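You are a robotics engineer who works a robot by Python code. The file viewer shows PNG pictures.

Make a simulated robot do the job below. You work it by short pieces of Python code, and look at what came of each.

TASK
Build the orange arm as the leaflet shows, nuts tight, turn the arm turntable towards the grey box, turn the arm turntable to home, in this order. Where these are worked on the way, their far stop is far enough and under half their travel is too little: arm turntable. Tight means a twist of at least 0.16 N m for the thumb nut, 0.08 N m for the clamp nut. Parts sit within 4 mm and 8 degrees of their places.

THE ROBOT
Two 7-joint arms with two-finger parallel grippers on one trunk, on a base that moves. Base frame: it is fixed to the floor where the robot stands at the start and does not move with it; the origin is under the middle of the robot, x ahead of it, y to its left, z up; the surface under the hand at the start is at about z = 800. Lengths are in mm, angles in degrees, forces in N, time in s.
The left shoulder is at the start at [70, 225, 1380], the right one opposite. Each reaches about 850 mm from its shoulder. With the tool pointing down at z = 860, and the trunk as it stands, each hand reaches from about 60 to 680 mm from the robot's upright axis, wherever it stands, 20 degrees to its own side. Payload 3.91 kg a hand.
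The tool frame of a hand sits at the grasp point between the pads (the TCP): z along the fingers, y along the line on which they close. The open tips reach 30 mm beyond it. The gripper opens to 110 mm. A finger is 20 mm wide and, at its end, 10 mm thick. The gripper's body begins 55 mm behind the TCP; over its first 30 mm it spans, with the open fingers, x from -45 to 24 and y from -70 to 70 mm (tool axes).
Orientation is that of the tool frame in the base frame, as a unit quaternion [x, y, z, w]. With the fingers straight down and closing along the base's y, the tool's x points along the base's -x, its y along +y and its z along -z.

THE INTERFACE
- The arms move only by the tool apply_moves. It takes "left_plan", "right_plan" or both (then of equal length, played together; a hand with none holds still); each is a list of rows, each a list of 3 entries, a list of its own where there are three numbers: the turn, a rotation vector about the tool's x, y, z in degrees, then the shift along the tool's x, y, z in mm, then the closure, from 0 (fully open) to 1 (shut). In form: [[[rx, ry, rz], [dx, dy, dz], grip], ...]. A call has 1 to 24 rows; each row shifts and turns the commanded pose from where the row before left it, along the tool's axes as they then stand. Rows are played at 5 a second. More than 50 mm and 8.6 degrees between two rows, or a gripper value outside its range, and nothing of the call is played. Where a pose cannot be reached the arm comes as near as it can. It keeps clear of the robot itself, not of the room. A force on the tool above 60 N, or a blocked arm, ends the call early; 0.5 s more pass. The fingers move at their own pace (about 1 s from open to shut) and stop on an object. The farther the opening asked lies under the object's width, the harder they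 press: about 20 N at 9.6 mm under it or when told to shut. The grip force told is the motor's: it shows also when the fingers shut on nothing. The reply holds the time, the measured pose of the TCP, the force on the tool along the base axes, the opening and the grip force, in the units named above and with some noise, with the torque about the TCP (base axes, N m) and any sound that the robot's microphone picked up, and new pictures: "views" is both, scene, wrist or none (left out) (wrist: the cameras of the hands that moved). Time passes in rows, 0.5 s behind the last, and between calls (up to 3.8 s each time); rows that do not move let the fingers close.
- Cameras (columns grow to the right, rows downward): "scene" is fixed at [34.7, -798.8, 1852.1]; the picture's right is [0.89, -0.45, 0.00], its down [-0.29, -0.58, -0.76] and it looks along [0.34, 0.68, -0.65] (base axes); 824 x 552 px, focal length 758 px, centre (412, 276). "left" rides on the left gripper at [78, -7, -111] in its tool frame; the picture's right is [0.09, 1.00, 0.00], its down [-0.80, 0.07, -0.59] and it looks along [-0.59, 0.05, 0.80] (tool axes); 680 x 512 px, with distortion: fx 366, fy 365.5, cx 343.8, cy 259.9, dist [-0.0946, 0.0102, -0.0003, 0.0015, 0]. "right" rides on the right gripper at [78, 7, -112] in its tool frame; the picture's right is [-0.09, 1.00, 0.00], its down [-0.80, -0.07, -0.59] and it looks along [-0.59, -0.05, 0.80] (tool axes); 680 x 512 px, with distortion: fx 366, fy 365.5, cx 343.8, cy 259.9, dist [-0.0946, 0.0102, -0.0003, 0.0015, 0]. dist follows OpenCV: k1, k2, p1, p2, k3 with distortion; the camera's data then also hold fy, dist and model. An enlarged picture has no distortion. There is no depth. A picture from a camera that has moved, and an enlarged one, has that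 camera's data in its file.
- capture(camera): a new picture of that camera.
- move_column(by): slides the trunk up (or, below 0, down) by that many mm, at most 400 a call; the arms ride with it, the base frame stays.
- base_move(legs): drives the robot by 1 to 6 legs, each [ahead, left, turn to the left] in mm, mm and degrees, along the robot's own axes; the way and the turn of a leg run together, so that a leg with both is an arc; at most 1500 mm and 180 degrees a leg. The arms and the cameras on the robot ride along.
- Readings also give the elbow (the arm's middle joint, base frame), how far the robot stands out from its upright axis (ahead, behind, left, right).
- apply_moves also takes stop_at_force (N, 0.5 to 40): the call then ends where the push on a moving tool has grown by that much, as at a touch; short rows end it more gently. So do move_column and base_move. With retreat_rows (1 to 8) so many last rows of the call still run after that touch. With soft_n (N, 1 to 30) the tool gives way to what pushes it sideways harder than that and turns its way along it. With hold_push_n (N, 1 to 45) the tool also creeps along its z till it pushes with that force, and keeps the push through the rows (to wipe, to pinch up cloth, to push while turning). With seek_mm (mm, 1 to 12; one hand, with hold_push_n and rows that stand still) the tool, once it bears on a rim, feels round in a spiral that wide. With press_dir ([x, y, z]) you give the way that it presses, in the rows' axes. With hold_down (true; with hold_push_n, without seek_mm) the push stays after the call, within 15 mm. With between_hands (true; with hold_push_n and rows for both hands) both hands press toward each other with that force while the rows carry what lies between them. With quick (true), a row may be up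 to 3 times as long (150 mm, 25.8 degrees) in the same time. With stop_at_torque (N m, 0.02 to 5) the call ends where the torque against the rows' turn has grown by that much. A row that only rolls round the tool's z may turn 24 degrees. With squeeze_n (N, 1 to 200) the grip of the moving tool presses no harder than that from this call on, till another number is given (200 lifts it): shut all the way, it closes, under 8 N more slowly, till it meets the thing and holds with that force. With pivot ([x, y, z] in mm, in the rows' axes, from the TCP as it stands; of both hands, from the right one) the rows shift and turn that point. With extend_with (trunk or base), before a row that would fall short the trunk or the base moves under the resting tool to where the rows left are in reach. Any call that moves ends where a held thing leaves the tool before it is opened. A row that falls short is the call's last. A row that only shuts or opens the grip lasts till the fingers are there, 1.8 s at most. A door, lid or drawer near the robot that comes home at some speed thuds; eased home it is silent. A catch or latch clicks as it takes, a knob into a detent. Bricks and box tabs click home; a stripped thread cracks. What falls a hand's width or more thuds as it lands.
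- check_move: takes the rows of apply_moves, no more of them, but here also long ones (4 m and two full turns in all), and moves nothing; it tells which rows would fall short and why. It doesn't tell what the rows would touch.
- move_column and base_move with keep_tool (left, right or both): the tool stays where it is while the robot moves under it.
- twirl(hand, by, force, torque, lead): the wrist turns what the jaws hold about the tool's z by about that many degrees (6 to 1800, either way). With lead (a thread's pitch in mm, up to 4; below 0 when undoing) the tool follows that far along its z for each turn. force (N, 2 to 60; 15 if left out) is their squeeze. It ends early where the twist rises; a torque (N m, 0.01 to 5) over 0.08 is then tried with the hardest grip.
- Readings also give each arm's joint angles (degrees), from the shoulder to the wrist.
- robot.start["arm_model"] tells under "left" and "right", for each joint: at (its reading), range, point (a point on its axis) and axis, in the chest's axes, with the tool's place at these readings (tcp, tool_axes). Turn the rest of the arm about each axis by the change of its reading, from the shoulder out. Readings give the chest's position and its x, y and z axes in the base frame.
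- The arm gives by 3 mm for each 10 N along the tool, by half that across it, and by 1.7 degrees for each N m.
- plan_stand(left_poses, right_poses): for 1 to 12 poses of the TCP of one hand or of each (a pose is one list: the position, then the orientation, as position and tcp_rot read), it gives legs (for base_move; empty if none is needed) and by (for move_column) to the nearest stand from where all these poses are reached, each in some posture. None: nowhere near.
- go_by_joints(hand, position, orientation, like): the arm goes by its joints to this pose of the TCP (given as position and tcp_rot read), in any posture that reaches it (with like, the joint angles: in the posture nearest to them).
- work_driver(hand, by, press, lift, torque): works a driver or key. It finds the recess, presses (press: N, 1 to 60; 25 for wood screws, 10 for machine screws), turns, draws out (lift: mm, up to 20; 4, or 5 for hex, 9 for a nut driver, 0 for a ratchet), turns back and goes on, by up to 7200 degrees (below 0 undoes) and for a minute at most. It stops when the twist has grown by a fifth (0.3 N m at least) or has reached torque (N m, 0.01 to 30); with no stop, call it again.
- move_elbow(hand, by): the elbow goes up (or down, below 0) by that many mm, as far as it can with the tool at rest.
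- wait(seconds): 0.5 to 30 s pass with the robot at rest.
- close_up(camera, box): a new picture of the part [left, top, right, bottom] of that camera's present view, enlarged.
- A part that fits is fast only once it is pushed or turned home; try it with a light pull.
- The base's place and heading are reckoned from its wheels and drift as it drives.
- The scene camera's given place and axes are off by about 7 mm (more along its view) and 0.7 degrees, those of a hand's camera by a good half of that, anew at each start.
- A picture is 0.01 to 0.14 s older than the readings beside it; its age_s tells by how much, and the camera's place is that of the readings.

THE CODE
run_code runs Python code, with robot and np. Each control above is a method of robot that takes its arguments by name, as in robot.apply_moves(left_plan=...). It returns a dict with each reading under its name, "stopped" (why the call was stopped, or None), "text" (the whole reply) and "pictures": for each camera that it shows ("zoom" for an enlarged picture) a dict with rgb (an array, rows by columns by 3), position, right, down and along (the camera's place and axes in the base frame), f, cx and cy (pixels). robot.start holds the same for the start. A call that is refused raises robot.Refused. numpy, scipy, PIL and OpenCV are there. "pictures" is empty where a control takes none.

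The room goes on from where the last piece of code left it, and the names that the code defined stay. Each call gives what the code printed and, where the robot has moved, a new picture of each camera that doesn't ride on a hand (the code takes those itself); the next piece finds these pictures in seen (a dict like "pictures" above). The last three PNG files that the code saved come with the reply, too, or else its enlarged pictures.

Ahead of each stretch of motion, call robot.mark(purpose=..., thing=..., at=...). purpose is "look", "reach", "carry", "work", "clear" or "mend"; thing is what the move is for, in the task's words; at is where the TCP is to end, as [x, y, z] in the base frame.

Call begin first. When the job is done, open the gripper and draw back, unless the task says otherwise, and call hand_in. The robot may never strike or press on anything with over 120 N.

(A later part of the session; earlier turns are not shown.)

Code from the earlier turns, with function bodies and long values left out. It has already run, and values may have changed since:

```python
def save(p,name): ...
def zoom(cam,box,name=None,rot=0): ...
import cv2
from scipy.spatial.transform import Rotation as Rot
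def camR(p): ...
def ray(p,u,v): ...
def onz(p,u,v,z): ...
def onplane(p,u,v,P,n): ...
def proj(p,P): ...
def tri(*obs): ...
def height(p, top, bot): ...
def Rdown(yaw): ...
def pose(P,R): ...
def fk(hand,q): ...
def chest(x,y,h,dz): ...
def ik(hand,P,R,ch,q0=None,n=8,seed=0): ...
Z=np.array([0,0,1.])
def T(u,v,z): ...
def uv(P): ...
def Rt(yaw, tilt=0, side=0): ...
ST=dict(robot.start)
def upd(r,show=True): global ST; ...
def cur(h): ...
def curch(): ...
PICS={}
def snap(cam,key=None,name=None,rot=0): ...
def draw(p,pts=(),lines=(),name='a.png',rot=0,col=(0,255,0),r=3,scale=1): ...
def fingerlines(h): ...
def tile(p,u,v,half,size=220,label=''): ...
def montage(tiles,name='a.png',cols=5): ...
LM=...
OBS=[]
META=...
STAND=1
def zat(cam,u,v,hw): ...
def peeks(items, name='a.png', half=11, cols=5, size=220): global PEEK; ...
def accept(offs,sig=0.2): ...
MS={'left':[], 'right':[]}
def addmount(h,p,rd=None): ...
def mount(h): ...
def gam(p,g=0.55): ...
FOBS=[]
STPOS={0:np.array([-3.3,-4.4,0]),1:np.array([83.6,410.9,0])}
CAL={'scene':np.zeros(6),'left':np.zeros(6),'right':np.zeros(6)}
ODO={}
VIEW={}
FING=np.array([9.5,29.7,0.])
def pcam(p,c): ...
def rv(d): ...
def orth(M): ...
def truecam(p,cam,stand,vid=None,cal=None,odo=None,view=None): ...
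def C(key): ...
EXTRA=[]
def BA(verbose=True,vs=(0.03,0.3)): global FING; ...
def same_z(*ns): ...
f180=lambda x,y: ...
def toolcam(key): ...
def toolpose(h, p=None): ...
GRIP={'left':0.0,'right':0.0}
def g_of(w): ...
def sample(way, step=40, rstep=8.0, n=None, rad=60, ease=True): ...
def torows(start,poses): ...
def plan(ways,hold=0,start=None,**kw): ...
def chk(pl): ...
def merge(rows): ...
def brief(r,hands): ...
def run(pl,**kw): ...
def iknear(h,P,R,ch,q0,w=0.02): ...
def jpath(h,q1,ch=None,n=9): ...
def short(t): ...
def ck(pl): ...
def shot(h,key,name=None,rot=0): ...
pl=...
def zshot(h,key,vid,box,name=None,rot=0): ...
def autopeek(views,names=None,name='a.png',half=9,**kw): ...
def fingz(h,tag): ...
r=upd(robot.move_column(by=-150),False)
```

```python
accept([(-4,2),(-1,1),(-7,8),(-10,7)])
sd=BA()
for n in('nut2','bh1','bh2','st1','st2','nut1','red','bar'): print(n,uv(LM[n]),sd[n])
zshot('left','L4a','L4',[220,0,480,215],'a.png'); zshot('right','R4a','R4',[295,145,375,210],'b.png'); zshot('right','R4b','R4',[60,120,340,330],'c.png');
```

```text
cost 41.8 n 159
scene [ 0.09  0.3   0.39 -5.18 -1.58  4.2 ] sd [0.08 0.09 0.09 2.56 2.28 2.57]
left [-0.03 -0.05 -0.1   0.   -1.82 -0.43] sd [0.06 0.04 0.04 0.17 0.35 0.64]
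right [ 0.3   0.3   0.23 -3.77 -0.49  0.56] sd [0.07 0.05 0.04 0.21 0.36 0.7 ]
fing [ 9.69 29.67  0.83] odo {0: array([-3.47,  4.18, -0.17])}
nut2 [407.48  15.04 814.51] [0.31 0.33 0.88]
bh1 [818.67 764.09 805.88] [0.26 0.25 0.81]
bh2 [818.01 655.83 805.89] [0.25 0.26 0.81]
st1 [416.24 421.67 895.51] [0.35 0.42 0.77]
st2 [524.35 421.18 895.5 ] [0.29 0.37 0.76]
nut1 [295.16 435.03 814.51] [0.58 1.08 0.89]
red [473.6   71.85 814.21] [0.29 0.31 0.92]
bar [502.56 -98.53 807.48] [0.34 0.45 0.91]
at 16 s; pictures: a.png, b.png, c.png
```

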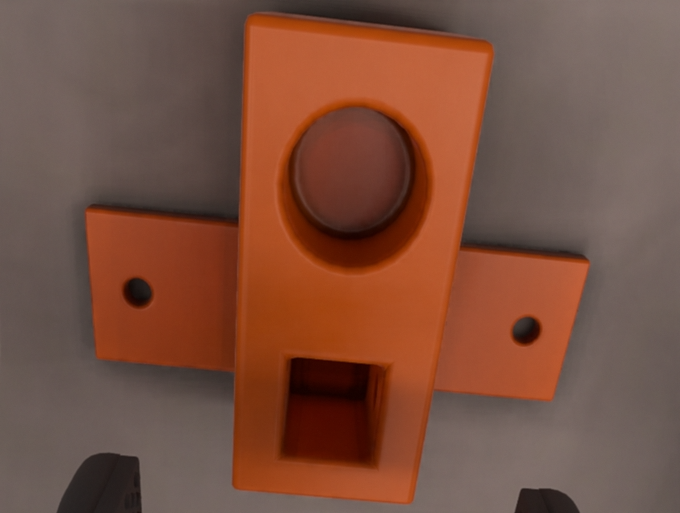

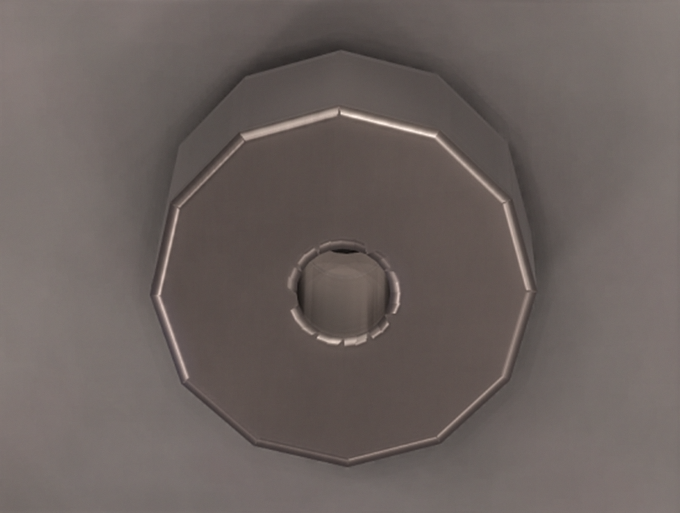

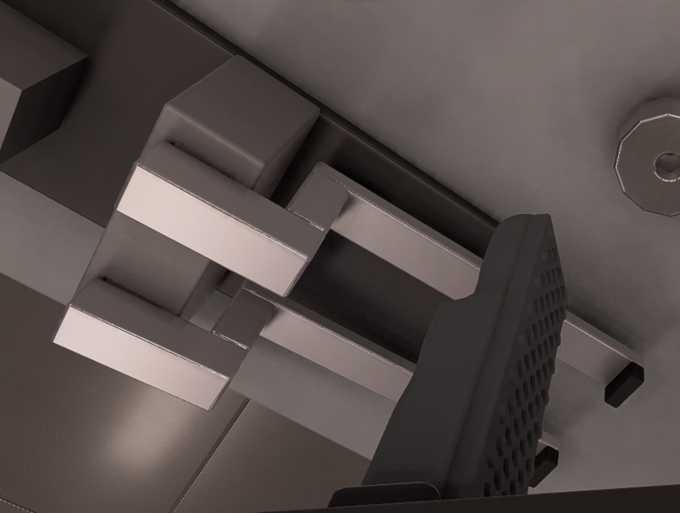

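```python
c=C('R4a'); zt=LM['nut2'][2]-.3
vs=[(339,107),(438,133),(509,202),(536,292),(510,381),(441,442),(348,466),(254,443),(182,384),(151,296),(173,205),(241,134)]
X=np.array([onz(c,*p,zt) for p in vs]); cen=X.mean(0); d=X-cen
ang=np.degrees(np.arctan2(d[:,1],d[:,0])); print('nut',uv(cen),np.linalg.norm(d,axis=1).mean(),(ang%30).round(1))
print('nut bottom vertex',onplane(c,341,50,X[0],np.cross(Z,np.cross(Z,X[0]-c['position']))))
c=C('L4a'); 
for zt in (854,855):
    print(zt,[uv(onz(c,*p,zt)).round(1)[:2].tolist() for p in [(245,21),(494,48),(413,504),(232,488),(283,354),(390,364),(377,467),(277,461),(275,186),(434,186),(357,98),(354,274)]])
print([uv(onz(c,*p,805.9)).round(1)[:2].tolist() for p in [(86,208),(96,358),(590,260),(552,401),(123,292),(154,292)]])
a,b=C('R3b'),C('R4b')
for n,p3,p4 in [('f1 a',(139,146),(117,208)),('f1 b',(165,103),(137,165)),('f1 c',(293,197),(309,257)),('f1 d',(270,236),(285,297)),('f2 a',(62,279),(53,341)),('f2 b',(84,243),(70,307)),('f2 c',(209,323),(229,378)),('f2 d',(189,357),(209,410)),('f1 tip',(577,356),(644,372)),('f1 tip2',(550,392),(614,407))]:
    X,e=tri((a,*p3),(b,*p4)); print(n,uv(X),e)
```

```text
nut [407.23  14.93 814.21] 13.85047450036083 [22.6 22.6 22.4 22.5 22.5 23.  22.6 22.  22.4 22.5 22.6 22.4]
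nut bottom vertex [403.66 110.3  802.62]
854 [[882.2, 732.6], [882.3, 686.8], [786.5, 687.1], [786.9, 733.2], [822.0, 722.3], [821.9, 697.9], [796.0, 697.6], [795.4, 722.3], [855.9, 725.9], [858.7, 694.0], [872.3, 711.1], [840.6, 708.2]]
855 [[882.2, 732.6], [882.3, 686.9], [787.0, 687.3], [787.4, 733.1], [822.3, 722.3], [822.2, 698.0], [796.5, 697.7], [795.9, 722.3], [856.0, 725.8], [858.9, 694.1], [872.3, 711.1], [840.8, 708.2]]
[[838.7, 776.5], [799.3, 777.1], [838.0, 643.2], [798.4, 643.3], [818.5, 768.3], [819.2, 759.8]]
f1 a [338.99 107.63 850.58] [0.2, 0.2]
f1 b [353.32 107.06 853.04] [0.2, 0.2]
f1 c [351.81  71.88 848.45] [0.1, 0.1]
f1 d [339.88  71.37 850.05] [0.0, 0.0]
f2 a [294.77 107.68 850.85] [0.2, 0.2]
f2 b [307.94 107.34 851.56] [0.2, 0.2]
f2 c [307.35  72.03 848.31] [0.1, 0.1]
f2 d [295.58  71.64 849.58] [0.1, 0.1]
f1 tip [352.49 -19.96 815.19] [0.1, 0.1]
f1 tip2 [338.94 -19.75 819.04] [0.2, 0.2]
at 16 s; pictures: none, as the robot has not moved
```

```python
def addgrip(pl,gs,hold=1):
    for k in pl:
        h=k[:-5]; g=gs.get(h,pl[k][-1][2]); pl[k]=pl[k]+[[[0,0,0],[0,0,0],float(g)]]*hold
    return pl
pl=plan({'left':[(T(824,709.9,880),Rt(-168.3),g_of(64)),(T(826,709.9,850),)],'right':[(T(407.3,15,858),Rt(-112.5),g_of(42)),(T(407.3,15,833),)]},step=18,rad=15)
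if ck(pl):
    robot.mark(purpose='reach',thing='orange base block (left hand), thumb nut (right hand)',at=T(826,709.9,850).tolist())
    run(pl)
    for h in('left','right'):
        P,R=toolpose(h); print(h,uv(P),R.as_euler('zyx',degrees=True))
    shot('left','L5','a.png'); shot('right','R5','b.png')
```

```text
6 every row is in reach
t=18.3 stopped=None
 left: uv=[826.  711.1 849.6] F=[0.1, 0.8, -0.4] M=[-0.03, 0.03, 0.01] w=64.2 gf=0.0 q=[83.9, 13.5, -133.8, 20.8, -63.5, 38.4, -71.0] elbow=[ 535.  660. 1184.]
 right: uv=[408.   16.3 830.8] F=[0.2, -0.4, 0.4] M=[0.02, 0.03, 0.04] w=42.1 gf=0.1 q=[86.9, 100.2, -121.2, 130.8, -62.5, -21.2, -120.4] elbow=[ 201. -140. 1222.] 
 chest [ 176.  382. 1231.] ["left joints allow a turn about the tool's z of: [110.0, -250.0]", "right joints allow a turn about the tool's z of: [290.0, -50.0]"]
left [826.52 710.34 849.28] [ -11.58   -0.03 -179.88]
right [408.2   15.23 831.28] [-67.25  -0.33 179.93]
at 18 s; pictures: scene, a.png, b.png
```

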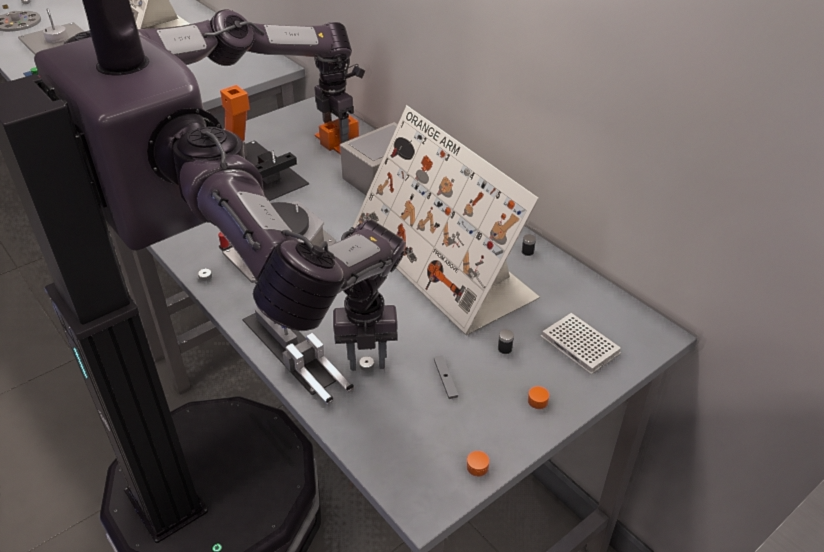

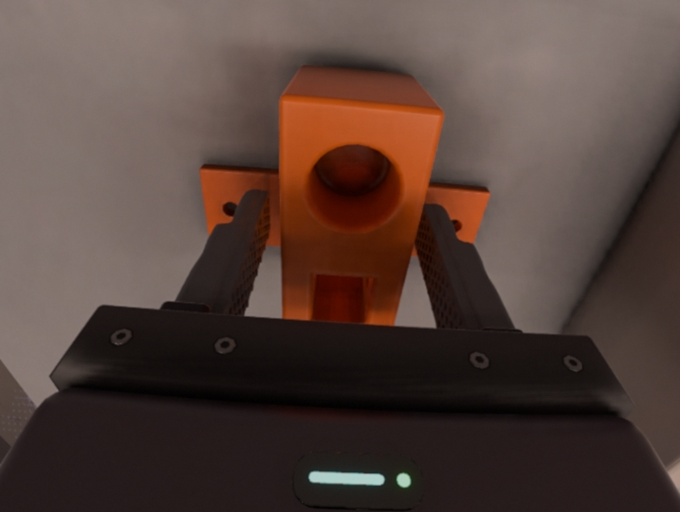

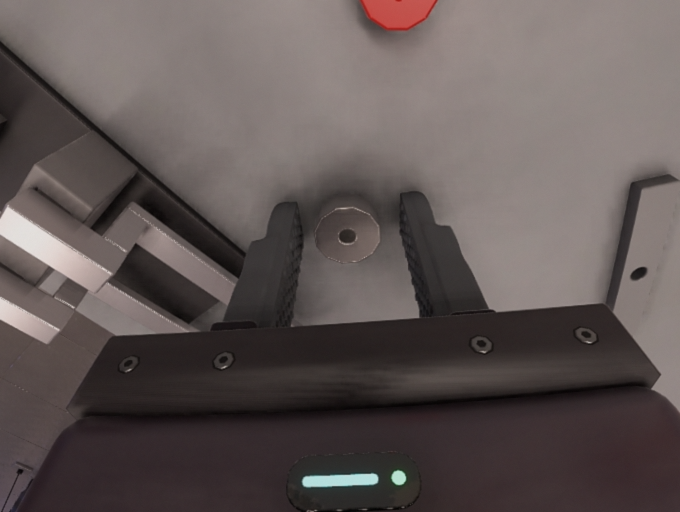

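```python
autopeek([('left','L5'),('right','R5')],['bh1','bh2','nut2','bar'],name='c.png',half=14)
zshot('right','R5a','R5',[300,185,400,275],'b.png');
```

```text
[(0, 'L5', 'bh1'), (1, 'L5', 'bh2'), (2, 'R5', 'nut2'), (3, 'R5', 'bar')]
at 18 s; pictures: c.png, b.png
```

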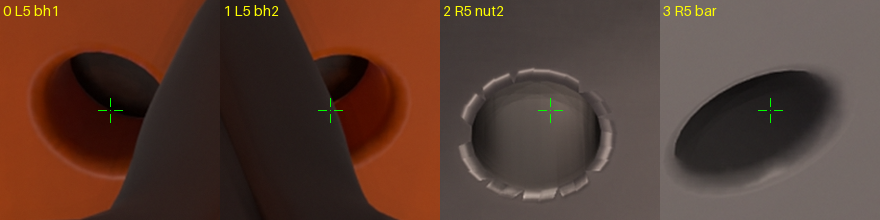

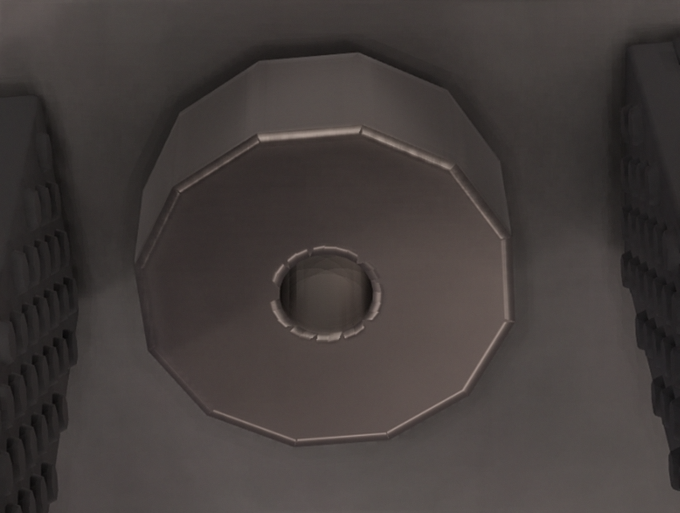

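```python
accept([(-4,5),None,(-14,24),(-16,21)],0.3)
vs5=[(259,133),(362,126),(454,164),(508,237),(515,322),(469,395),(389,439),(296,446),(208,414),(147,349),(135,265),(174,187)]
vs4=vs
# matched vertices as landmarks
X4=np.array([onz(C('R4a'),*p,814.2) for p in vs4]); X5=np.array([onz(C('R5a'),*p,814.2) for p in vs5])
print(uv(X5.mean(0)),np.linalg.norm(X5-X5.mean(0),axis=1).mean())
for i,x in enumerate(X4):
    j=np.linalg.norm(X5-x,axis=1).argmin()
    if i%2==0:
        LM[f'nv{i}']=x; OBS.append(('R4a',f'nv{i}',*vs4[i],1.5)); OBS.append(('R5a',f'nv{i}',*vs5[j],1.5))
sd=BA()
for n in('nut2','bh1','bh2','st1','st2','nut1','red','bar'): print(n,uv(LM[n]),sd[n])
print({k:v.round(2).tolist() for k,v in VIEW.items()})
for h in MS: print(h,mount(h)[0],np.std([m[0] for m in MS[h]],0),len(MS[h]))
P,R=toolpose('right'); print(R.inv().apply(LM['nut2']-P))
```

```text
[405.81  14.17 814.2 ] 14.021451444032598
cost 59.1 n 189
scene [ 0.09  0.3   0.4  -5.68 -1.93  4.99] sd [0.08 0.09 0.09 2.55 2.26 2.52]
left [-0.05 -0.04 -0.09 -0.21 -1.66 -0.74] sd [0.05 0.04 0.04 0.17 0.35 0.62]
right [ 0.22  0.33  0.25 -4.09 -0.99  0.09] sd [0.07 0.05 0.04 0.2  0.36 0.67]
fing [ 9.72 29.66  0.93] odo {0: array([-3.78,  4.66, -0.19])}
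nut2 [407.33  15.4  815.25] [0.28 0.31 0.8 ]
bh1 [818.62 764.22 806.5 ] [0.24 0.23 0.73]
bh2 [817.96 656.03 806.51] [0.24 0.24 0.74]
st1 [416.17 421.88 896.02] [0.35 0.42 0.73]
st2 [524.25 421.35 896.01] [0.29 0.37 0.72]
nut1 [295.12 435.03 815.25] [0.58 1.06 0.82]
red [473.39  72.13 814.8 ] [0.28 0.3  0.88]
bar [502.25 -98.1  808.19] [0.32 0.41 0.81]
{'L0': [-0.01, -0.0, -0.01, -0.0, -0.24, 0.07], 'L1': [0.02, 0.01, 0.0, -0.27, 0.25, -0.03], 'R0': [0.02, -0.0, 0.01, -0.0, 0.24, 0.09], 'R1': [-0.0, 0.01, -0.0, -0.12, 0.0, 0.23], 'L2': [-0.01, -0.01, 0.01, 0.27, -0.19, -0.1], 'L3': [0.02, 0.01, 0.01, -0.08, 0.16, 0.0], 'R3': [-0.0, 0.02, -0.01, -0.36, -0.05, -0.04], 'L4': [-0.0, 0.0, 0.0, -0.04, -0.11, -0.02], 'R4': [-0.01, 0.0, -0.0, -0.05, -0.16, 0.14], 'L5': [-0.0, -0.0, 0.0, 0.1, -0.15, -0.09], 'R5': [0.01, -0.01, 0.01, 0.77, 0.23, -0.25]}
left [  78.28   -6.71 -110.99] [0.51 1.   0.29] 8
right [  78.59    7.3  -111.48] [0.81 0.71 0.62] 7
[-0.42 -0.63 15.97]
at 18 s; pictures: none, as the robot has not moved
```

```python
for v in ['L1','R1','L2','L3','R3','L4','R4','L5','R5']:
    print(v,[(k,np.round(PICS[k]['position'],1).tolist()) for k in PICS if k in META and META[k][2]==v][:7:2])
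print(snap('right')['position'], snap('right')['age_s'])
```

```text
L1 [('L1', [263.7, 946.6, 1219.4]), ('L1_rk2', [263.7, 946.6, 1219.4]), ('L1_bh1', [263.7, 946.6, 1219.4])]
R1 [('R1', [463.2, 584.3, 1319.9]), ('R1b', [463.2, 584.3, 1319.9]), ('R1_h4', [463.2, 584.3, 1319.9]), ('R1_bh2', [463.2, 584.3, 1319.9])]
L2 [('L2', [501.6, 1008.5, 1222.9]), ('L2_rk2', [501.6, 1008.5, 1222.9]), ('L2_h5', [501.6, 1008.5, 1222.9]), ('L2_hst', [501.6, 1008.5, 1222.9])]
L3 [('L3', [714.4, 885.7, 1185.7]), ('L3_rk2', [714.4, 885.7, 1185.7]), ('L3_h2', [714.4, 885.7, 1185.7]), ('L3_h4', [714.4, 885.7, 1185.7])]
R3 [('R3', [454.3, 162.2, 1157.2]), ('R3_red', [454.3, 162.2, 1157.2]), ('R3a', [454.3, 162.2, 1157.2]), ('R3c', [454.3, 162.2, 1157.2])]
L4 [('L4', [714.9, 885.4, 1036.7]), ('L4_bh2', [714.9, 885.4, 1036.7])]
R4 [('R4', [452.4, 161.4, 1007.0]), ('R4_bar', [452.4, 161.4, 1007.0]), ('R4b', [452.4, 161.4, 1007.0])]
L5 [('L5', [736.1, 888.8, 960.3]), ('L5_bh2', [736.1, 888.8, 960.3])]
R5 [('R5', [433.8, 169.7, 942.4]), ('R5_bar', [433.8, 169.7, 942.4])]
[433.8 169.7 942.4] 0.032
at 18 s; pictures: none, as the robot has not moved
```

```python
robot.mark(purpose='reach',thing='orange base block (left hand), thumb nut (right hand)',at=T(826,709.9,850).tolist())
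z3=[0,0,0]
pl={'left_plan':[[z3,[0,0,0],GRIP['left']],[z3,z3,1.0],[z3,z3,1.0]],'right_plan':[[z3,[-0.8,-0.6,-0.8],GRIP['right']],[z3,z3,1.0],[z3,z3,1.0]]}
run(pl)
for h in('left','right'):
    P,R=toolpose(h); print(h,uv(P))
shot('left','L6'); shot('right','R6')
zshot('left','L6a','L6',[185,55,505,300],'a.png'); zshot('right','R6a','R6',[300,185,400,275],'b.png');
```

```text
t=19.8 stopped=None
 left: uv=[825.2 710.4 849. ] F=[0.1, -0.8, 0.8] M=[0.06, 0.03, -0.01] w=45.9 gf=19.7 q=[83.6, 13.1, -134.2, 20.1, -63.5, 39.0, -71.0] elbow=[ 533.  656. 1186.]
 right: uv=[407.2  14.8 831.2] F=[-0.2, -0.4, 0.1] M=[0.0, 0.01, 0.01] w=26.1 gf=20.1 q=[86.9, 100.7, -120.8, 131.1, -62.9, -20.9, -120.4] elbow=[ 198. -141. 1220.] 
 chest [ 176.  383. 1230.] ["left joints allow a turn about the tool's z of: [110.0, -250.0]", "right joints allow a turn about the tool's z of: [290.0, -50.0]"]
left [826.75 710.44 847.86]
right [407.49  14.99 832.54]
at 20 s; pictures: scene, a.png, b.png
```

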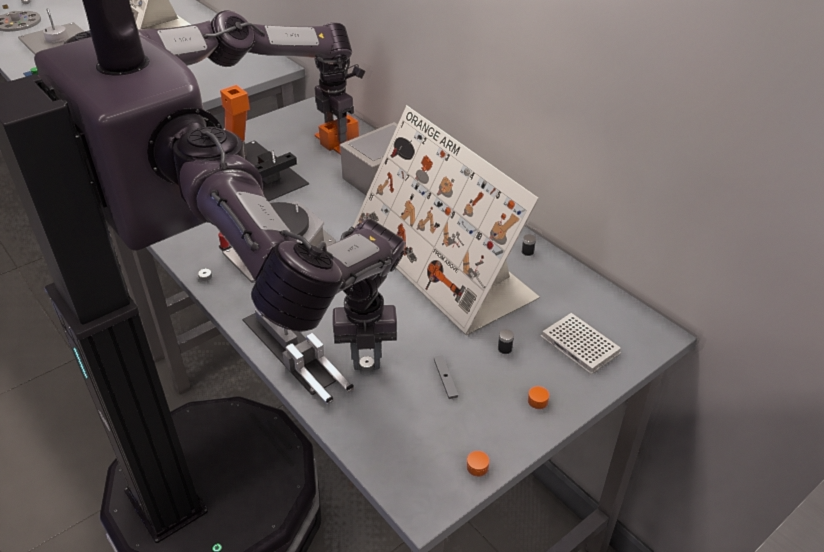

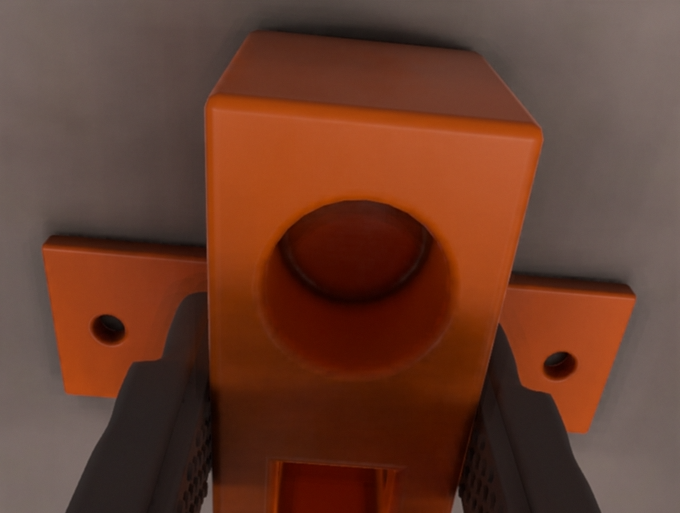

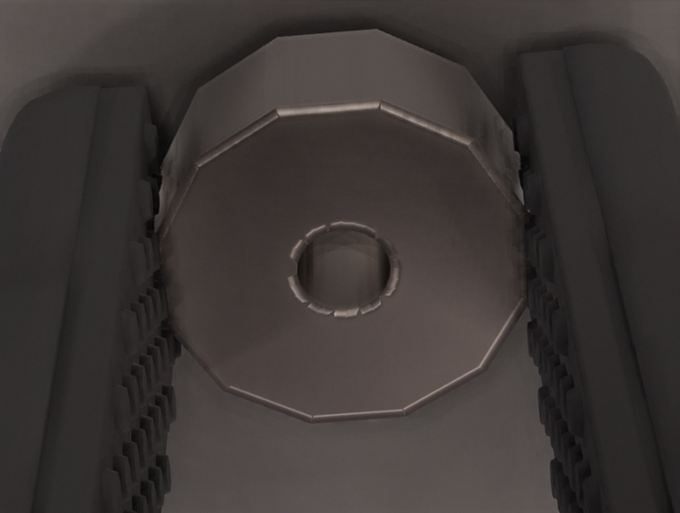

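```python
def shift(a,b,box):
    g=lambda p:cv2.cvtColor(np.asarray(p['rgb']).astype(np.uint8),cv2.COLOR_RGB2GRAY).astype(np.float32)[box[1]:box[3],box[0]:box[2]]
    W=np.eye(2,3,dtype=np.float32); cv2.findTransformECC(g(a),g(b),W,cv2.MOTION_TRANSLATION,(3,100,1e-6),None,3); return W[:,2]
for box in [(185,150,230,200),(465,170,505,225),(285,55,435,130),(560,150,680,320)]:
    u,v=(box[0]+box[2])/2,(box[1]+box[3])/2; X=onz(PICS['L5'],u,v,806)
    print(box,shift(PICS['L5'],PICS['L6'],box),'pred',proj(PICS['L6'],X)-[u,v])
for box in [(600,170,680,300),(20,130,200,300)]:
    u,v=(box[0]+box[2])/2,(box[1]+box[3])/2; X=onz(PICS['R5'],u,v,815)
    print(box,shift(PICS['R5'],PICS['R6'],box),'pred',proj(PICS['R6'],X)-[u,v])
print(PICS['L5']['position'],PICS['L6']['position'],PICS['L5']['along'].tolist(),PICS['L6']['along'].tolist())
```

```text
(185, 150, 230, 200) [-0.9   0.22] pred [-0.81  2.21]
(465, 170, 505, 225) [0.1  0.59] pred [1.04 2.31]
(285, 55, 435, 130) [-0.22  0.45] pred [0.16 1.9 ]
(560, 150, 680, 320) [0.64 1.42] pred [1.78 2.31]
(600, 170, 680, 300) [ 1.47 -3.51] pred [-0.4  -3.14]
(20, 130, 200, 300) [ 3.95 -5.32] pred [ 2.12 -3.24]
[736.1 888.8 960.3] [736.9 888.8 958.5] [-0.5703, -0.1682, -0.804] [-0.5727, -0.1674, -0.8025]
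at 20 s; pictures: none, as the robot has not moved
```

```python
STATED={'left':np.array([78,-7,-111.]),'right':np.array([78,7,-112.])}
def mount(h):
    t=np.mean([m[0] for m in MS[h]],0); return np.clip(t,STATED[h]-.45,STATED[h]+.45), Rot.from_quat([m[1].as_quat() for m in MS[h]]).mean()
def blend(A,B,k): return A[0]+k*(B[0]-A[0]), A[1]*Rot.from_rotvec(k*(A[1].inv()*B[1]).as_rotvec())
def campose(h,p=None):
    p=p or snap(h); t,Rm=mount(h); R=Rot.from_matrix(orth(camR(p)))*Rm.inv(); return np.array(p['position'])-R.apply(t),R
def meas(h): return blend(cur(h),campose(h),0.5)
EST={h:meas(h) for h in('left','right')}
EST['left']=(T(826.1,710.4,849.0),EST['left'][1])
def toolpose(h): return EST[h]
def fuse(h,pred=None,k=0.4):
    m=meas(h)
    if pred is None or np.linalg.norm(pred[0]-m[0])>3 or np.degrees((pred[1].inv()*m[1]).magnitude())>1: EST[h]=m
    else: EST[h]=blend(pred,m,k)
def rollrows(st,rows):
    P,R=st
    for w,d,g in rows: P=P+R.apply(d); R=R*Rot.from_rotvec(w,degrees=True)
    return P,R
def after(r,hands,pred=None,k=0.5):
    upd(r,False)
    for h in('left','right'):
        addmount(h,snap(h))
        if h in hands: fuse(h,(pred or {}).get(h),k)
        else: fuse(h,EST[h],0.25)
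    brief(r,hands)
    for h in hands: print('  est',h,uv(EST[h][0]).round(1),'yaw',round(yawof(EST[h][1]),1),'z',EST[h][1].apply([0,0,1]).round(3).tolist())
    return r
def yawof(R): 
    y=R.apply([0,1,0]); return (np.degrees(np.arctan2(y[1],y[0]))-90+180)%360-180
def run(pl,**kw):
    n=len(next(iter(pl.values()))); k=(n+23)//24; m=(n+k-1)//k; hands=[x[:-5] for x in pl]
    for i in range(0,n,m):
        r=robot.apply_moves(**{a:v[i:i+m] for a,v in pl.items()},**kw)
        for h in hands: GRIP[h]=pl[h+'_plan'][min(i+m,n)-1][2]
        if r['stopped']: break
    soft=any(a in kw for a in('hold_push_n','soft_n','pivot'))
    pred=None if (r['stopped'] or soft) else {h:rollrows(EST[h],pl[h+'_plan']) for h in hands}
    return after(r,hands,pred,0.5 if n>6 else 0.35)
def column(by,**kw):
    r=robot.move_column(by=by,**kw); keep=kw.get('keep_tool')
    return after(r,['left','right'],{h:(EST[h][0]+(0 if keep in(h,'both') else by)*Z,EST[h][1]) for h in EST},0.6)
VPOSE={}
def shot(h,key,name=None,rot=0):
    p=snap(h,key,name,rot); META[key]=(h,STAND,key); t,Rm=mount(h); P,R=EST[h]; VPOSE[key]=(P+R.apply(t),(R*Rm).as_matrix()); return p
def truecam(p,cam,stand,vid=None,cal=None,odo=None,view=None):
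    cal=cal or CAL; odo=ODO if odo is None else odo; view=VIEW if view is None else view
    if vid in VPOSE: o0,R0=VPOSE[vid]
    else:
        if '_R' not in p: p['_R']=orth(camR(p))
        o0,R0=np.array(p['position'],float),p['_R']
    d=cal[cam]; o=o0+R0@d[3:]; R=R0@rv(d[:3])
    if vid in view: o=o+view[vid][3:]; R=rv(view[vid][:3])@R
    if cam=='scene': stand=None
    if stand in odo:
        dx,dy,dt=odo[stand]; Q=rv([0,0,dt]); c=STPOS[stand]; o=Q@(o-c)+c+[dx,dy,0]; R=Q@R
    return o,R
_BA=BA
def BA(verbose=True): return _BA(verbose,vs=(0.08,0.6))
EXTRA[-1]=lambda lm:[(LM['nut2'][2]*0+lm['nut2'][2]-814.3)/0.7]
sd=BA()
for n in('nut2','bh1','bh2','st1','st2','nut1'): print(n,uv(LM[n]),sd[n])
def pairdepth(q,p1,p2,D):
    z0=40
    for i in range(5):
        a,b=onz(q,*p1,z0),onz(q,*p2,z0); z0=q['position'][2]+(z0-q['position'][2])*D/np.linalg.norm(a-b)
    return a,b
DST=np.linalg.norm(LM['bh1']-LM['bh2']); print(DST,np.linalg.norm(LM['st1']-LM['st2']))
print('holes in tool',pairdepth(toolcam('L6a'),(108.5,329),(560,365),DST))
q=toolcam('R6a'); vs6=[(276,108),(381,101),(473,140),(486,373),(407,414),(313,422),(224,389),(195,166)]
print('nut',pairdepth(q,(276,108),(407,414),27.75),pairdepth(q,(381,101),(313,422),27.75),pairdepth(q,(473,140),(224,389),27.75),pairdepth(q,(195,166),(486,373),27.75))
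robot.mark(purpose='carry',thing='orange base block',at=T(470,429,925).tolist())
column(150);
```

```text
cost 42.7 n 189
scene [ 0.11  0.3   0.4  -5.6  -0.96  5.46] sd [0.09 0.1  0.09 2.69 2.29 2.74]
left [-0.04 -0.06 -0.11 -0.19 -1.47 -0.28] sd [0.08 0.06 0.06 0.22 0.37 0.6 ]
right [ 0.24  0.31  0.23 -4.11 -1.3   0.98] sd [0.1  0.09 0.07 0.29 0.4  0.63]
fing [ 9.68 29.73  0.78] odo {0: array([-4.02,  4.4 , -0.16])}
nut2 [407.27  15.43 814.47] [0.44 0.45 0.57]
bh1 [818.26 764.22 806.03] [0.41 0.38 0.72]
bh2 [817.61 656.02 806.04] [0.39 0.37 0.73]
st1 [415.95 421.77 895.47] [0.45 0.52 0.62]
st2 [524.06 421.28 895.46] [0.38 0.46 0.61]
nut1 [295.03 435.24 814.47] [0.64 1.16 0.59]
108.20039449124911 108.10577803241625
holes in tool (array([ -7.64, -53.86,  42.05]), array([-7.71, 54.34, 42.05]))
nut (array([13.2 , -3.63, 17.61]), array([-13.54,   3.79,  17.61])) (array([12.67,  3.59, 18.38]), array([-14.17,  -3.44,  18.38])) (array([ 8.96,  9.8 , 18.54]), array([-10.57,  -9.91,  18.54])) (array([ 9.08, -9.73, 17.88]), array([-10.49,   9.93,  17.88]))
t=22.5 stopped=None
 left: uv=[826.3 709.7 997.3] F=[0.0, -0.1, -0.9] M=[-0.02, 0.0, -0.02] w=45.9 gf=20.0 q=[84.6, 13.8, -133.8, 21.9, -63.7, 38.2, -70.7] elbow=[ 536.  662. 1337.]
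 right: uv=[408.7  14.9 982.8] F=[0.2, 0.2, -0.7] M=[-0.03, -0.03, -0.02] w=26.1 gf=20.2 q=[86.0, 101.0, -119.2, 131.6, -63.6, -20.6, -120.1] elbow=[ 195. -142. 1369.] 
 chest [ 176.  382. 1377.] 
  est left [826.6 710.4 998. ] yaw -168.4 z [-0.003, 0.002, -1.0]
  est right [408.3  14.9 982.1] yaw -112.8 z [-0.008, -0.001, -1.0]
at 22 s; pictures: scene
```

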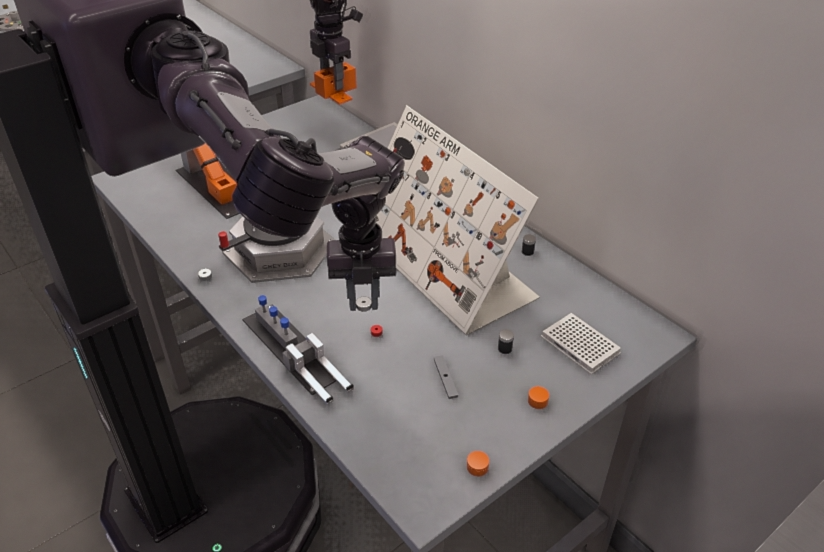

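```python
mid=(LM['st1']+LM['st2'])/2; d=LM['st2']-LM['st1']; HD=np.degrees(np.arctan2(d[1],d[0])); print(HD)
Rb=Rt(HD-90); Pb=mid-Rb.apply([-7.7,0.24,0]); Pb[2]=895.5+48+42
pl=plan({'left':[(Pb,Rb)]},step=38)
if ck(pl):
    robot.mark(purpose='carry',thing='orange base block',at=[Pb[0],Pb[1],923])
    run(pl); shot('left','L7','a.png')
    zshot('left','L7a','L7',[185,55,505,300],'b.png')
    autopeek([('left','L7')],['st1','st2','h1','h2','h3','h4','h5','h6','nut1'],name='c.png',half=14)
```

```text
11.74340862357685
13 every row is in reach
t=26.1 stopped=None
 left: uv=[468.  428.8 982.4] F=[0.2, 0.0, -0.6] M=[-0.01, 0.0, 0.0] w=45.9 gf=20.1 q=[83.2, 21.1, -112.3, 119.0, -70.8, -17.6, 95.9] elbow=[ 524.  698. 1339.] 
 chest [ 174.  381. 1380.] ["left joints allow a turn about the tool's z of: [280.0, -80.0]"]
  est left [468.6 429.5 982.6] yaw -78.5 z [0.001, -0.001, -1.0]
[(0, 'L7', 'st1'), (1, 'L7', 'st2'), (2, 'L7', 'h1'), (3, 'L7', 'h2'), (4, 'L7', 'h3'), (5, 'L7', 'h4'), (6, 'L7', 'h5'), (7, 'L7', 'nut1')]
at 26 s; pictures: scene, a.png, b.png, c.png
```

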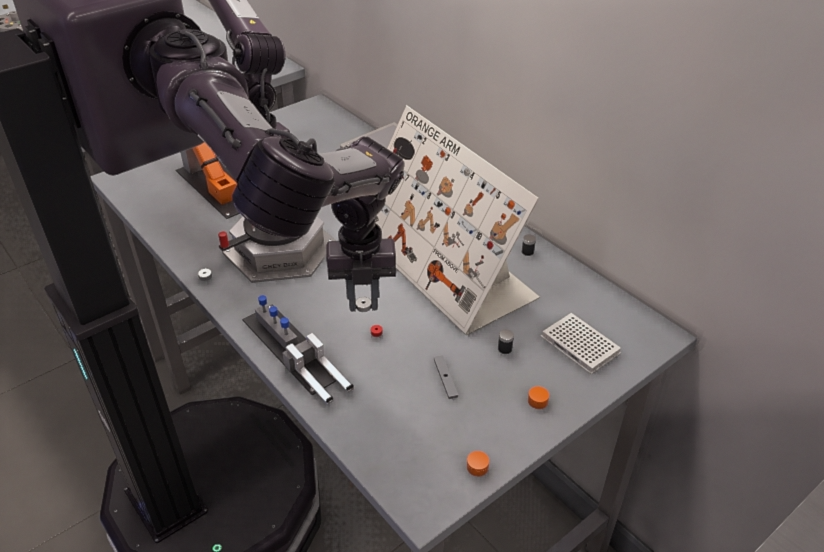

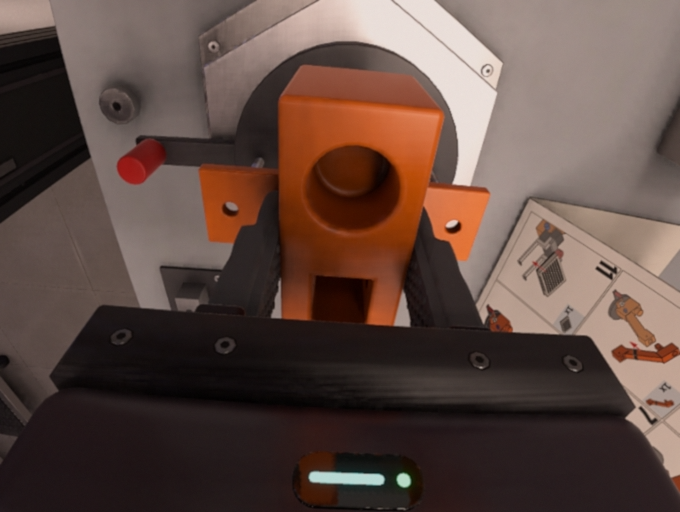

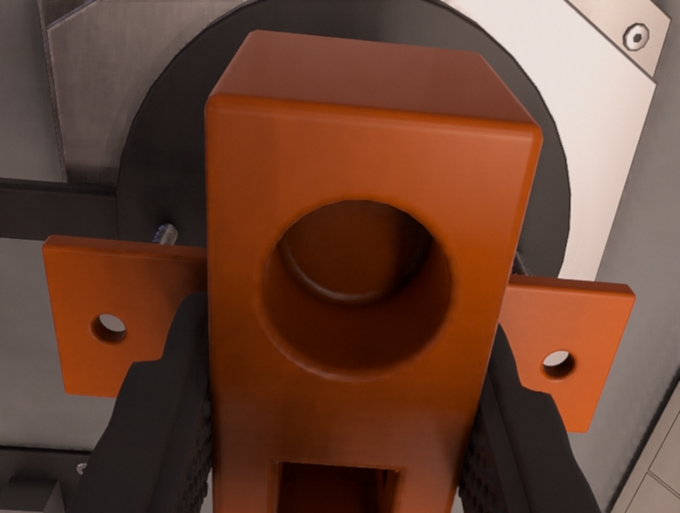

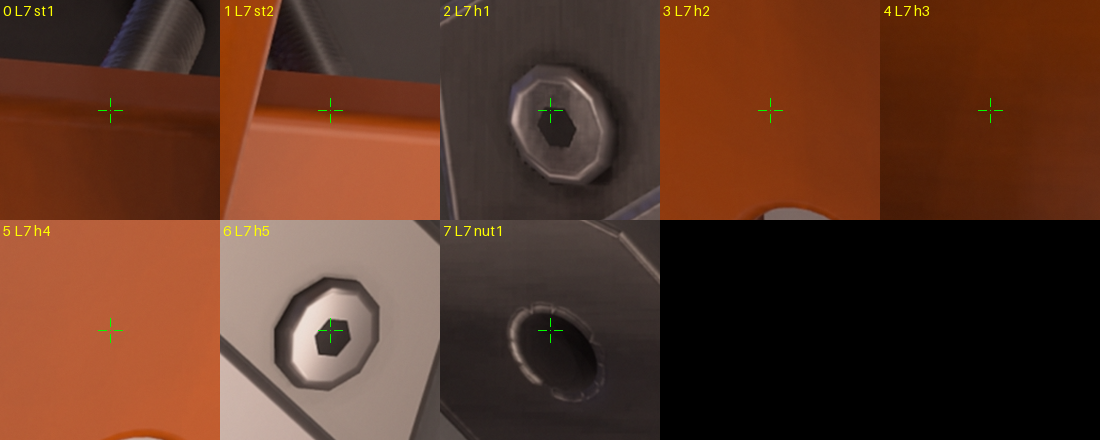

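```python
accept([None,None,(7,17),None,None,None,(2,8),(6,22)])
def hexcon(lm):
    H=np.array([lm[f'h{i}'][:2] for i in range(1,7)]); c=H.mean(0); zc=(H[:,0]-c[0])+1j*(H[:,1]-c[1]); w=np.exp(1j*np.pi/3*np.arange(6)); a=(zc/w).mean(); e=zc-a*w
    return np.r_[e.real/.1,e.imag/.1,((lm['st1']+lm['st2'])[:2]/2-c)/.15]
EXTRA.append(hexcon)
sd=BA()
for n in('st1','st2','nut1','h1','h5'): print(n,uv(LM[n]),sd[n])
print(VIEW['L7'])
def circ(Cn,r,ax=Z,n=32):
    ax=np.asarray(ax,float); a=np.cross(ax,[1,0,0] if abs(ax[0])<.9 else [0,1,0]); a/=np.linalg.norm(a); b=np.cross(ax,a); t=np.linspace(0,2*np.pi,n+1)
    return np.asarray(Cn)+r*(np.outer(np.cos(t),a)+np.outer(np.sin(t),b))
mid=(LM['st1']+LM['st2'])/2
L=[circ(LM[s]-k*Z,3) for s in('st1','st2') for k in(0,20.4)]+[circ(mid-20.4*Z,70,n=90)]
zshot('left','L7b','L7',[220,130,300,190]); zshot('left','L7c','L7',[395,145,475,205])
montage([draw(gam(C('L7b')),lines=L,name=None),draw(gam(C('L7c')),lines=L,name=None)],'a.png',2)
def intool(key,X):
    # world point -> tool frame, as seen in that picture
    c,q=C(key),toolcam(key); return np.asarray(q['position'])+ (camR(q)@(camR(c).T@(np.asarray(X)-c['position']).T)).T
print(intool('L7',LM['st1']),intool('L7',LM['st2']),pairdepth(toolcam('L7a'),(108.5,328),(559,364),DST))
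```

```text
cost 46.0 n 209
scene [ 0.14  0.31  0.36 -6.09 -0.21  6.22] sd [0.07 0.09 0.07 2.41 1.99 2.47]
left [-0.04 -0.06 -0.1  -0.15 -1.54 -0.34] sd [0.07 0.06 0.05 0.21 0.36 0.58]
right [ 0.24  0.3   0.24 -4.16 -1.21  0.8 ] sd [0.1  0.08 0.06 0.28 0.4  0.62]
fing [ 9.69 29.81  0.8 ] odo {0: array([-3.82,  4.16, -0.14])}
st1 [415.92 421.55 895.49] [0.39 0.42 0.6 ]
st2 [524.01 421.11 895.48] [0.34 0.39 0.59]
nut1 [294.98 434.46 814.67] [0.49 0.49 0.56]
h1 [372.92 477.53 809.64] [0.37 0.4  0.59]
h5 [567.12 477.22 809.68] [0.33 0.34 0.58]
[ 0.04  0.02 -0.03 -0.28  0.49 -0.15]
[ -9.01 -52.39  86.8 ] [-8.46 55.71 86.9 ] (array([ -7.58, -54.  ,  42.5 ]), array([-7.64, 54.2 , 42.5 ]))
at 26 s; pictures: a.png
```

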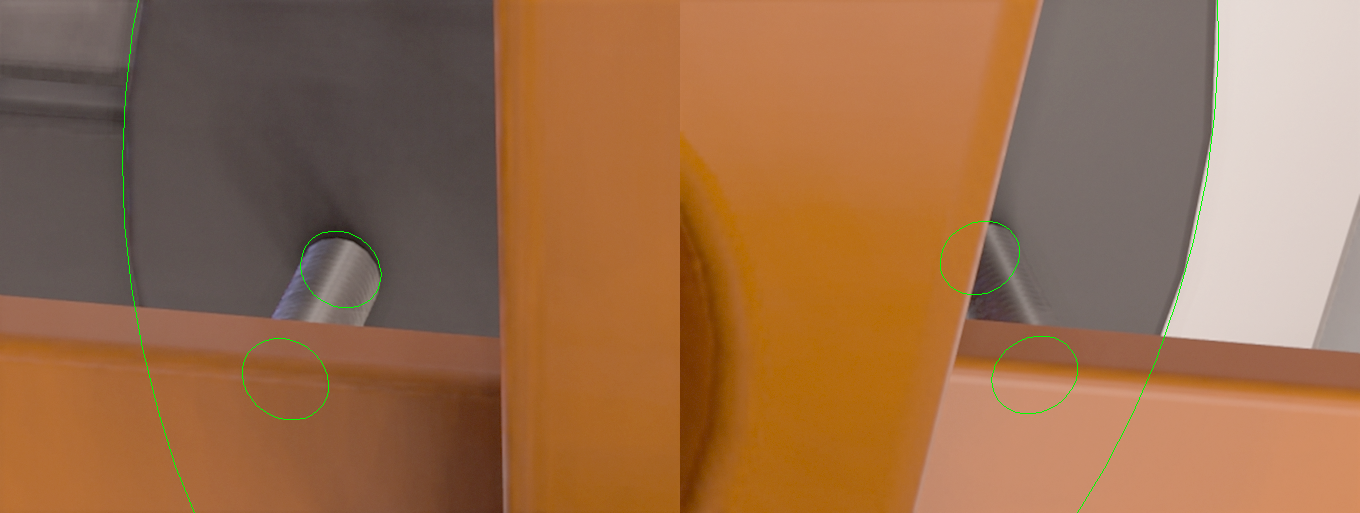

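```python
def down(h,steps,corr=(0,0),rot=(0,0,0),g=None,axis=(0,0,1)):
    g=GRIP[h] if g is None else g; rows=[]
    for i,s in enumerate(steps):
        d=np.array(axis,float)*s; w=np.zeros(3)
        if i==0: d=d+np.r_[corr,[0]*(3-len(corr))]; w=np.array(rot,float)
        rows.append([w.tolist(),d.tolist(),float(g)])
    return {h+'_plan':rows}
robot.mark(purpose='carry',thing='orange base block',at=[Pb[0],Pb[1],923])
r=run(down('left',[12,12,11,2,2,2,2,2,4,4,4,1.5,1.5,1.5,1.0],corr=(-1.1,1.55),rot=(0,0,-0.3)),stop_at_force=6)
shot('left','L8','a.png');
```

```text
t=30.5 stopped=stopped in row 15 (left hand): the force on the tool changed by as much as was asked; the commanded pose now lies on the row's line, as far along as the tool got
 left: uv=[470.7 427.5 924.8] F=[-1.3, 1.0, -1.0] M=[0.02, 0.04, -0.04] w=45.9 gf=20.1 q=[76.6, 19.3, -116.4, 110.4, -64.7, -22.4, 89.2] elbow=[ 523.  689. 1303.] 
 chest [ 174.  381. 1380.] ["left joints allow a turn about the tool's z of: [280.0, -90.0]", "stopped in row 15 (left hand): the force on the tool changed by as much as was asked; the commanded pose now lies on the row's line, as far along as the tool got"]
  est left [470.6 427.9 924.4] yaw -78.1 z [-0.002, -0.002, -1.0]
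at 30 s; pictures: scene, a.png
```

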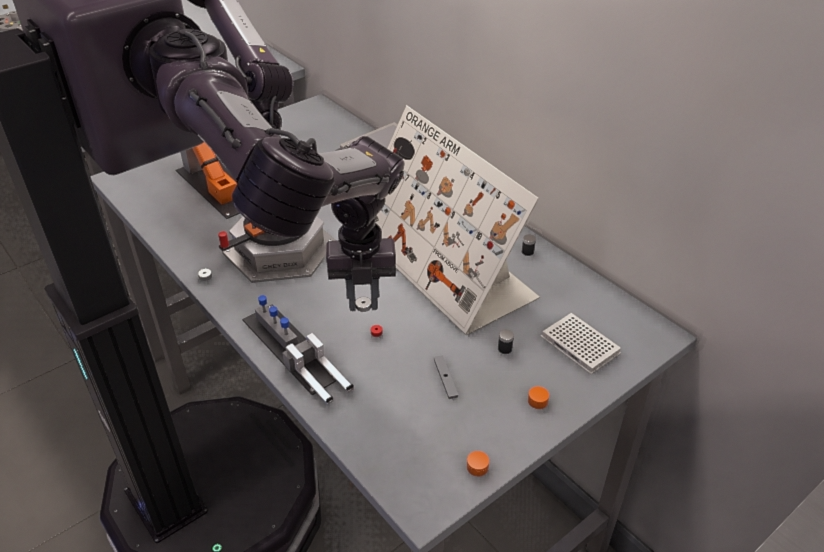

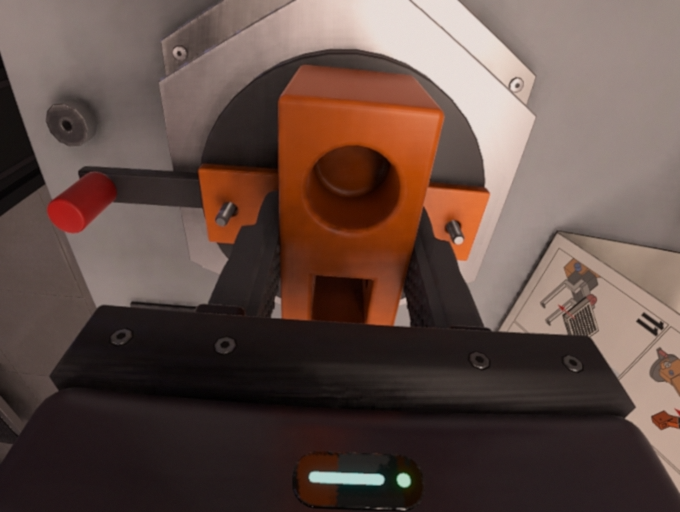

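```python
autopeek([('left','L8')],['st1','st2','h1','h5','nut1'],name='a.png',half=14)
zshot('left','L8a','L8',[35,90,110,150],'b.png'); zshot('left','L8b','L8',[35,155,215,245],'c.png');
```

```text
[(0, 'L8', 'st1'), (1, 'L8', 'st2'), (2, 'L8', 'h1'), (3, 'L8', 'h5'), (4, 'L8', 'nut1')]
at 30 s; pictures: a.png, b.png, c.png
```

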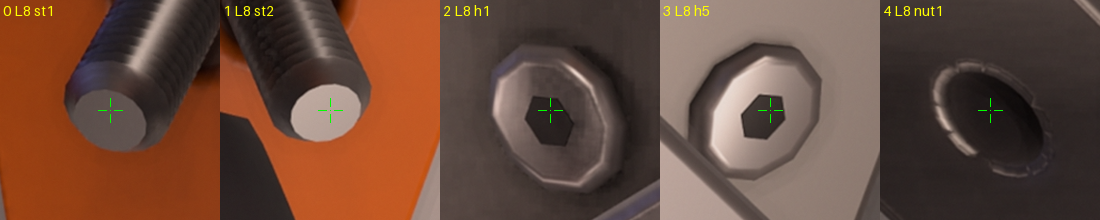

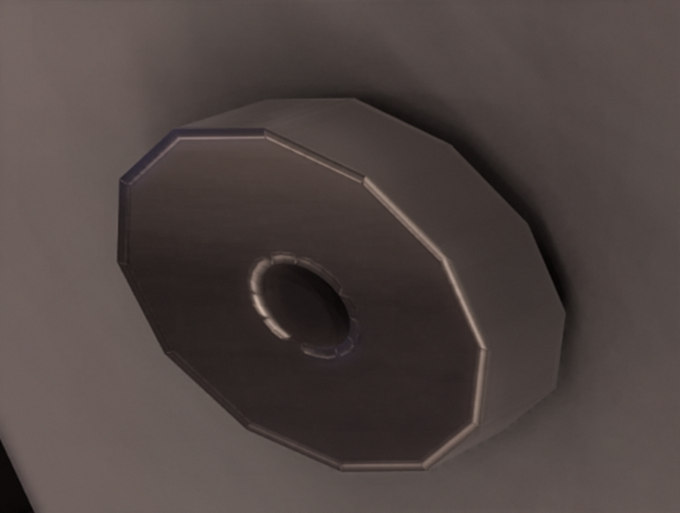

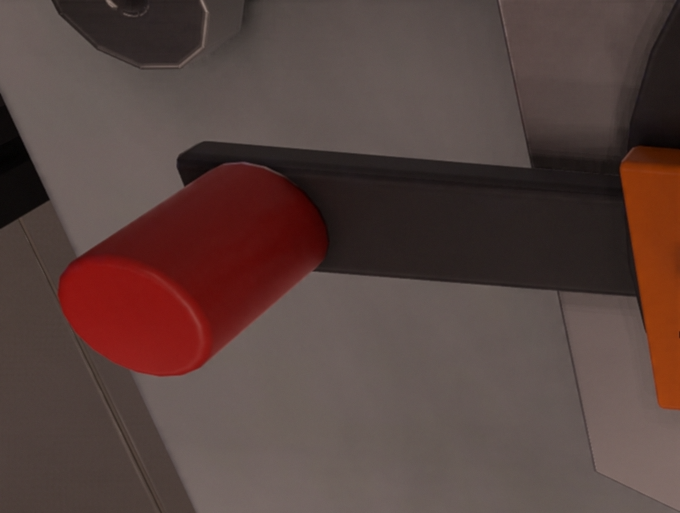

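```python
accept([(0,10),(-4,3),(-1,11),(-7,7),(4,9)])
sd=BA(False)
for n in('st1','st2','nut1'): print(n,uv(LM[n]),sd[n])
def nutfit(key,vs,z):
    c=C(key); X=np.array([onz(c,*p,z) for p in vs]); cen=X.mean(0); d=X-cen
    ang=np.degrees(np.arctan2(d[:,1],d[:,0])); a=np.degrees(np.angle(np.exp(12j*np.radians(ang)).mean()))/12
    print('nut',uv(cen),'r',np.linalg.norm(d,axis=1).mean().round(2),'flat normal',round((a+15)%30,1)); return cen,(a+15)%30
n1,f1=nutfit('L8a',[(174,130),(267,129),(367,178),(448,260),(488,348),(480,424),(428,470),(339,470),(247,428),(165,352),(118,262),(120,179)],814.3)
X,e=tri((C('L8b'),134,316),(C('Sturn'),180,241)); KNOB=X; print('knob top',uv(X),e, np.linalg.norm(onz(C('L8b'),59,300,X[2])-onz(C('L8b'),208,335,X[2])))
y1=f1-180; y1=y1+30*round((-168-y1)/30); print(y1)
P,R=EST['left']
wl=[(P+[0,0,0.01],None,g_of(60)),(P+48*Z,),(T(400,432,985),Rt(-110),g_of(50)),(n1*[1,1,0]+T(0,0,950),Rt(y1),g_of(44)),(n1*[1,1,0]+T(0,0,880),)]
ck(plan({'left':wl+[(n1*[1,1,0]+T(0,0,833),)]},rad=30))
Pn=LM['st2']*[1,1,0]+T(0,0,895.5+32+25)
ck(plan({'right':[(T(500,330,1000),Rt(-123)),(Pn,Rt(-123))]}))
```

```text
st1 [415.89 421.31 895.6 ] [0.31 0.36 0.56]
st2 [524.01 421.16 895.57] [0.3  0.32 0.56]
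nut1 [295.   434.36 814.68] [0.45 0.43 0.55]
nut [294.69 434.3  814.3 ] r 13.95 flat normal 17.6
knob top [346.51 422.01 900.43] [0.2, 0.2] 17.364476003088114
-162.36970895930097
16 left hand would fall short: row 10, 11, 12, 13 (row 10: the arm would meet the robot's body; short by 8.0 mm and 4.0 degrees; another posture of the arm reaches the last pose
12 right hand would fall short: row 9, 10, 11, 12 (row 9: the arm would meet the other arm; short by 9.0 mm and 0.0 degrees; the last pose is in reach with the trunk moved by -350.0 mm
at 30 s; pictures: scene
```

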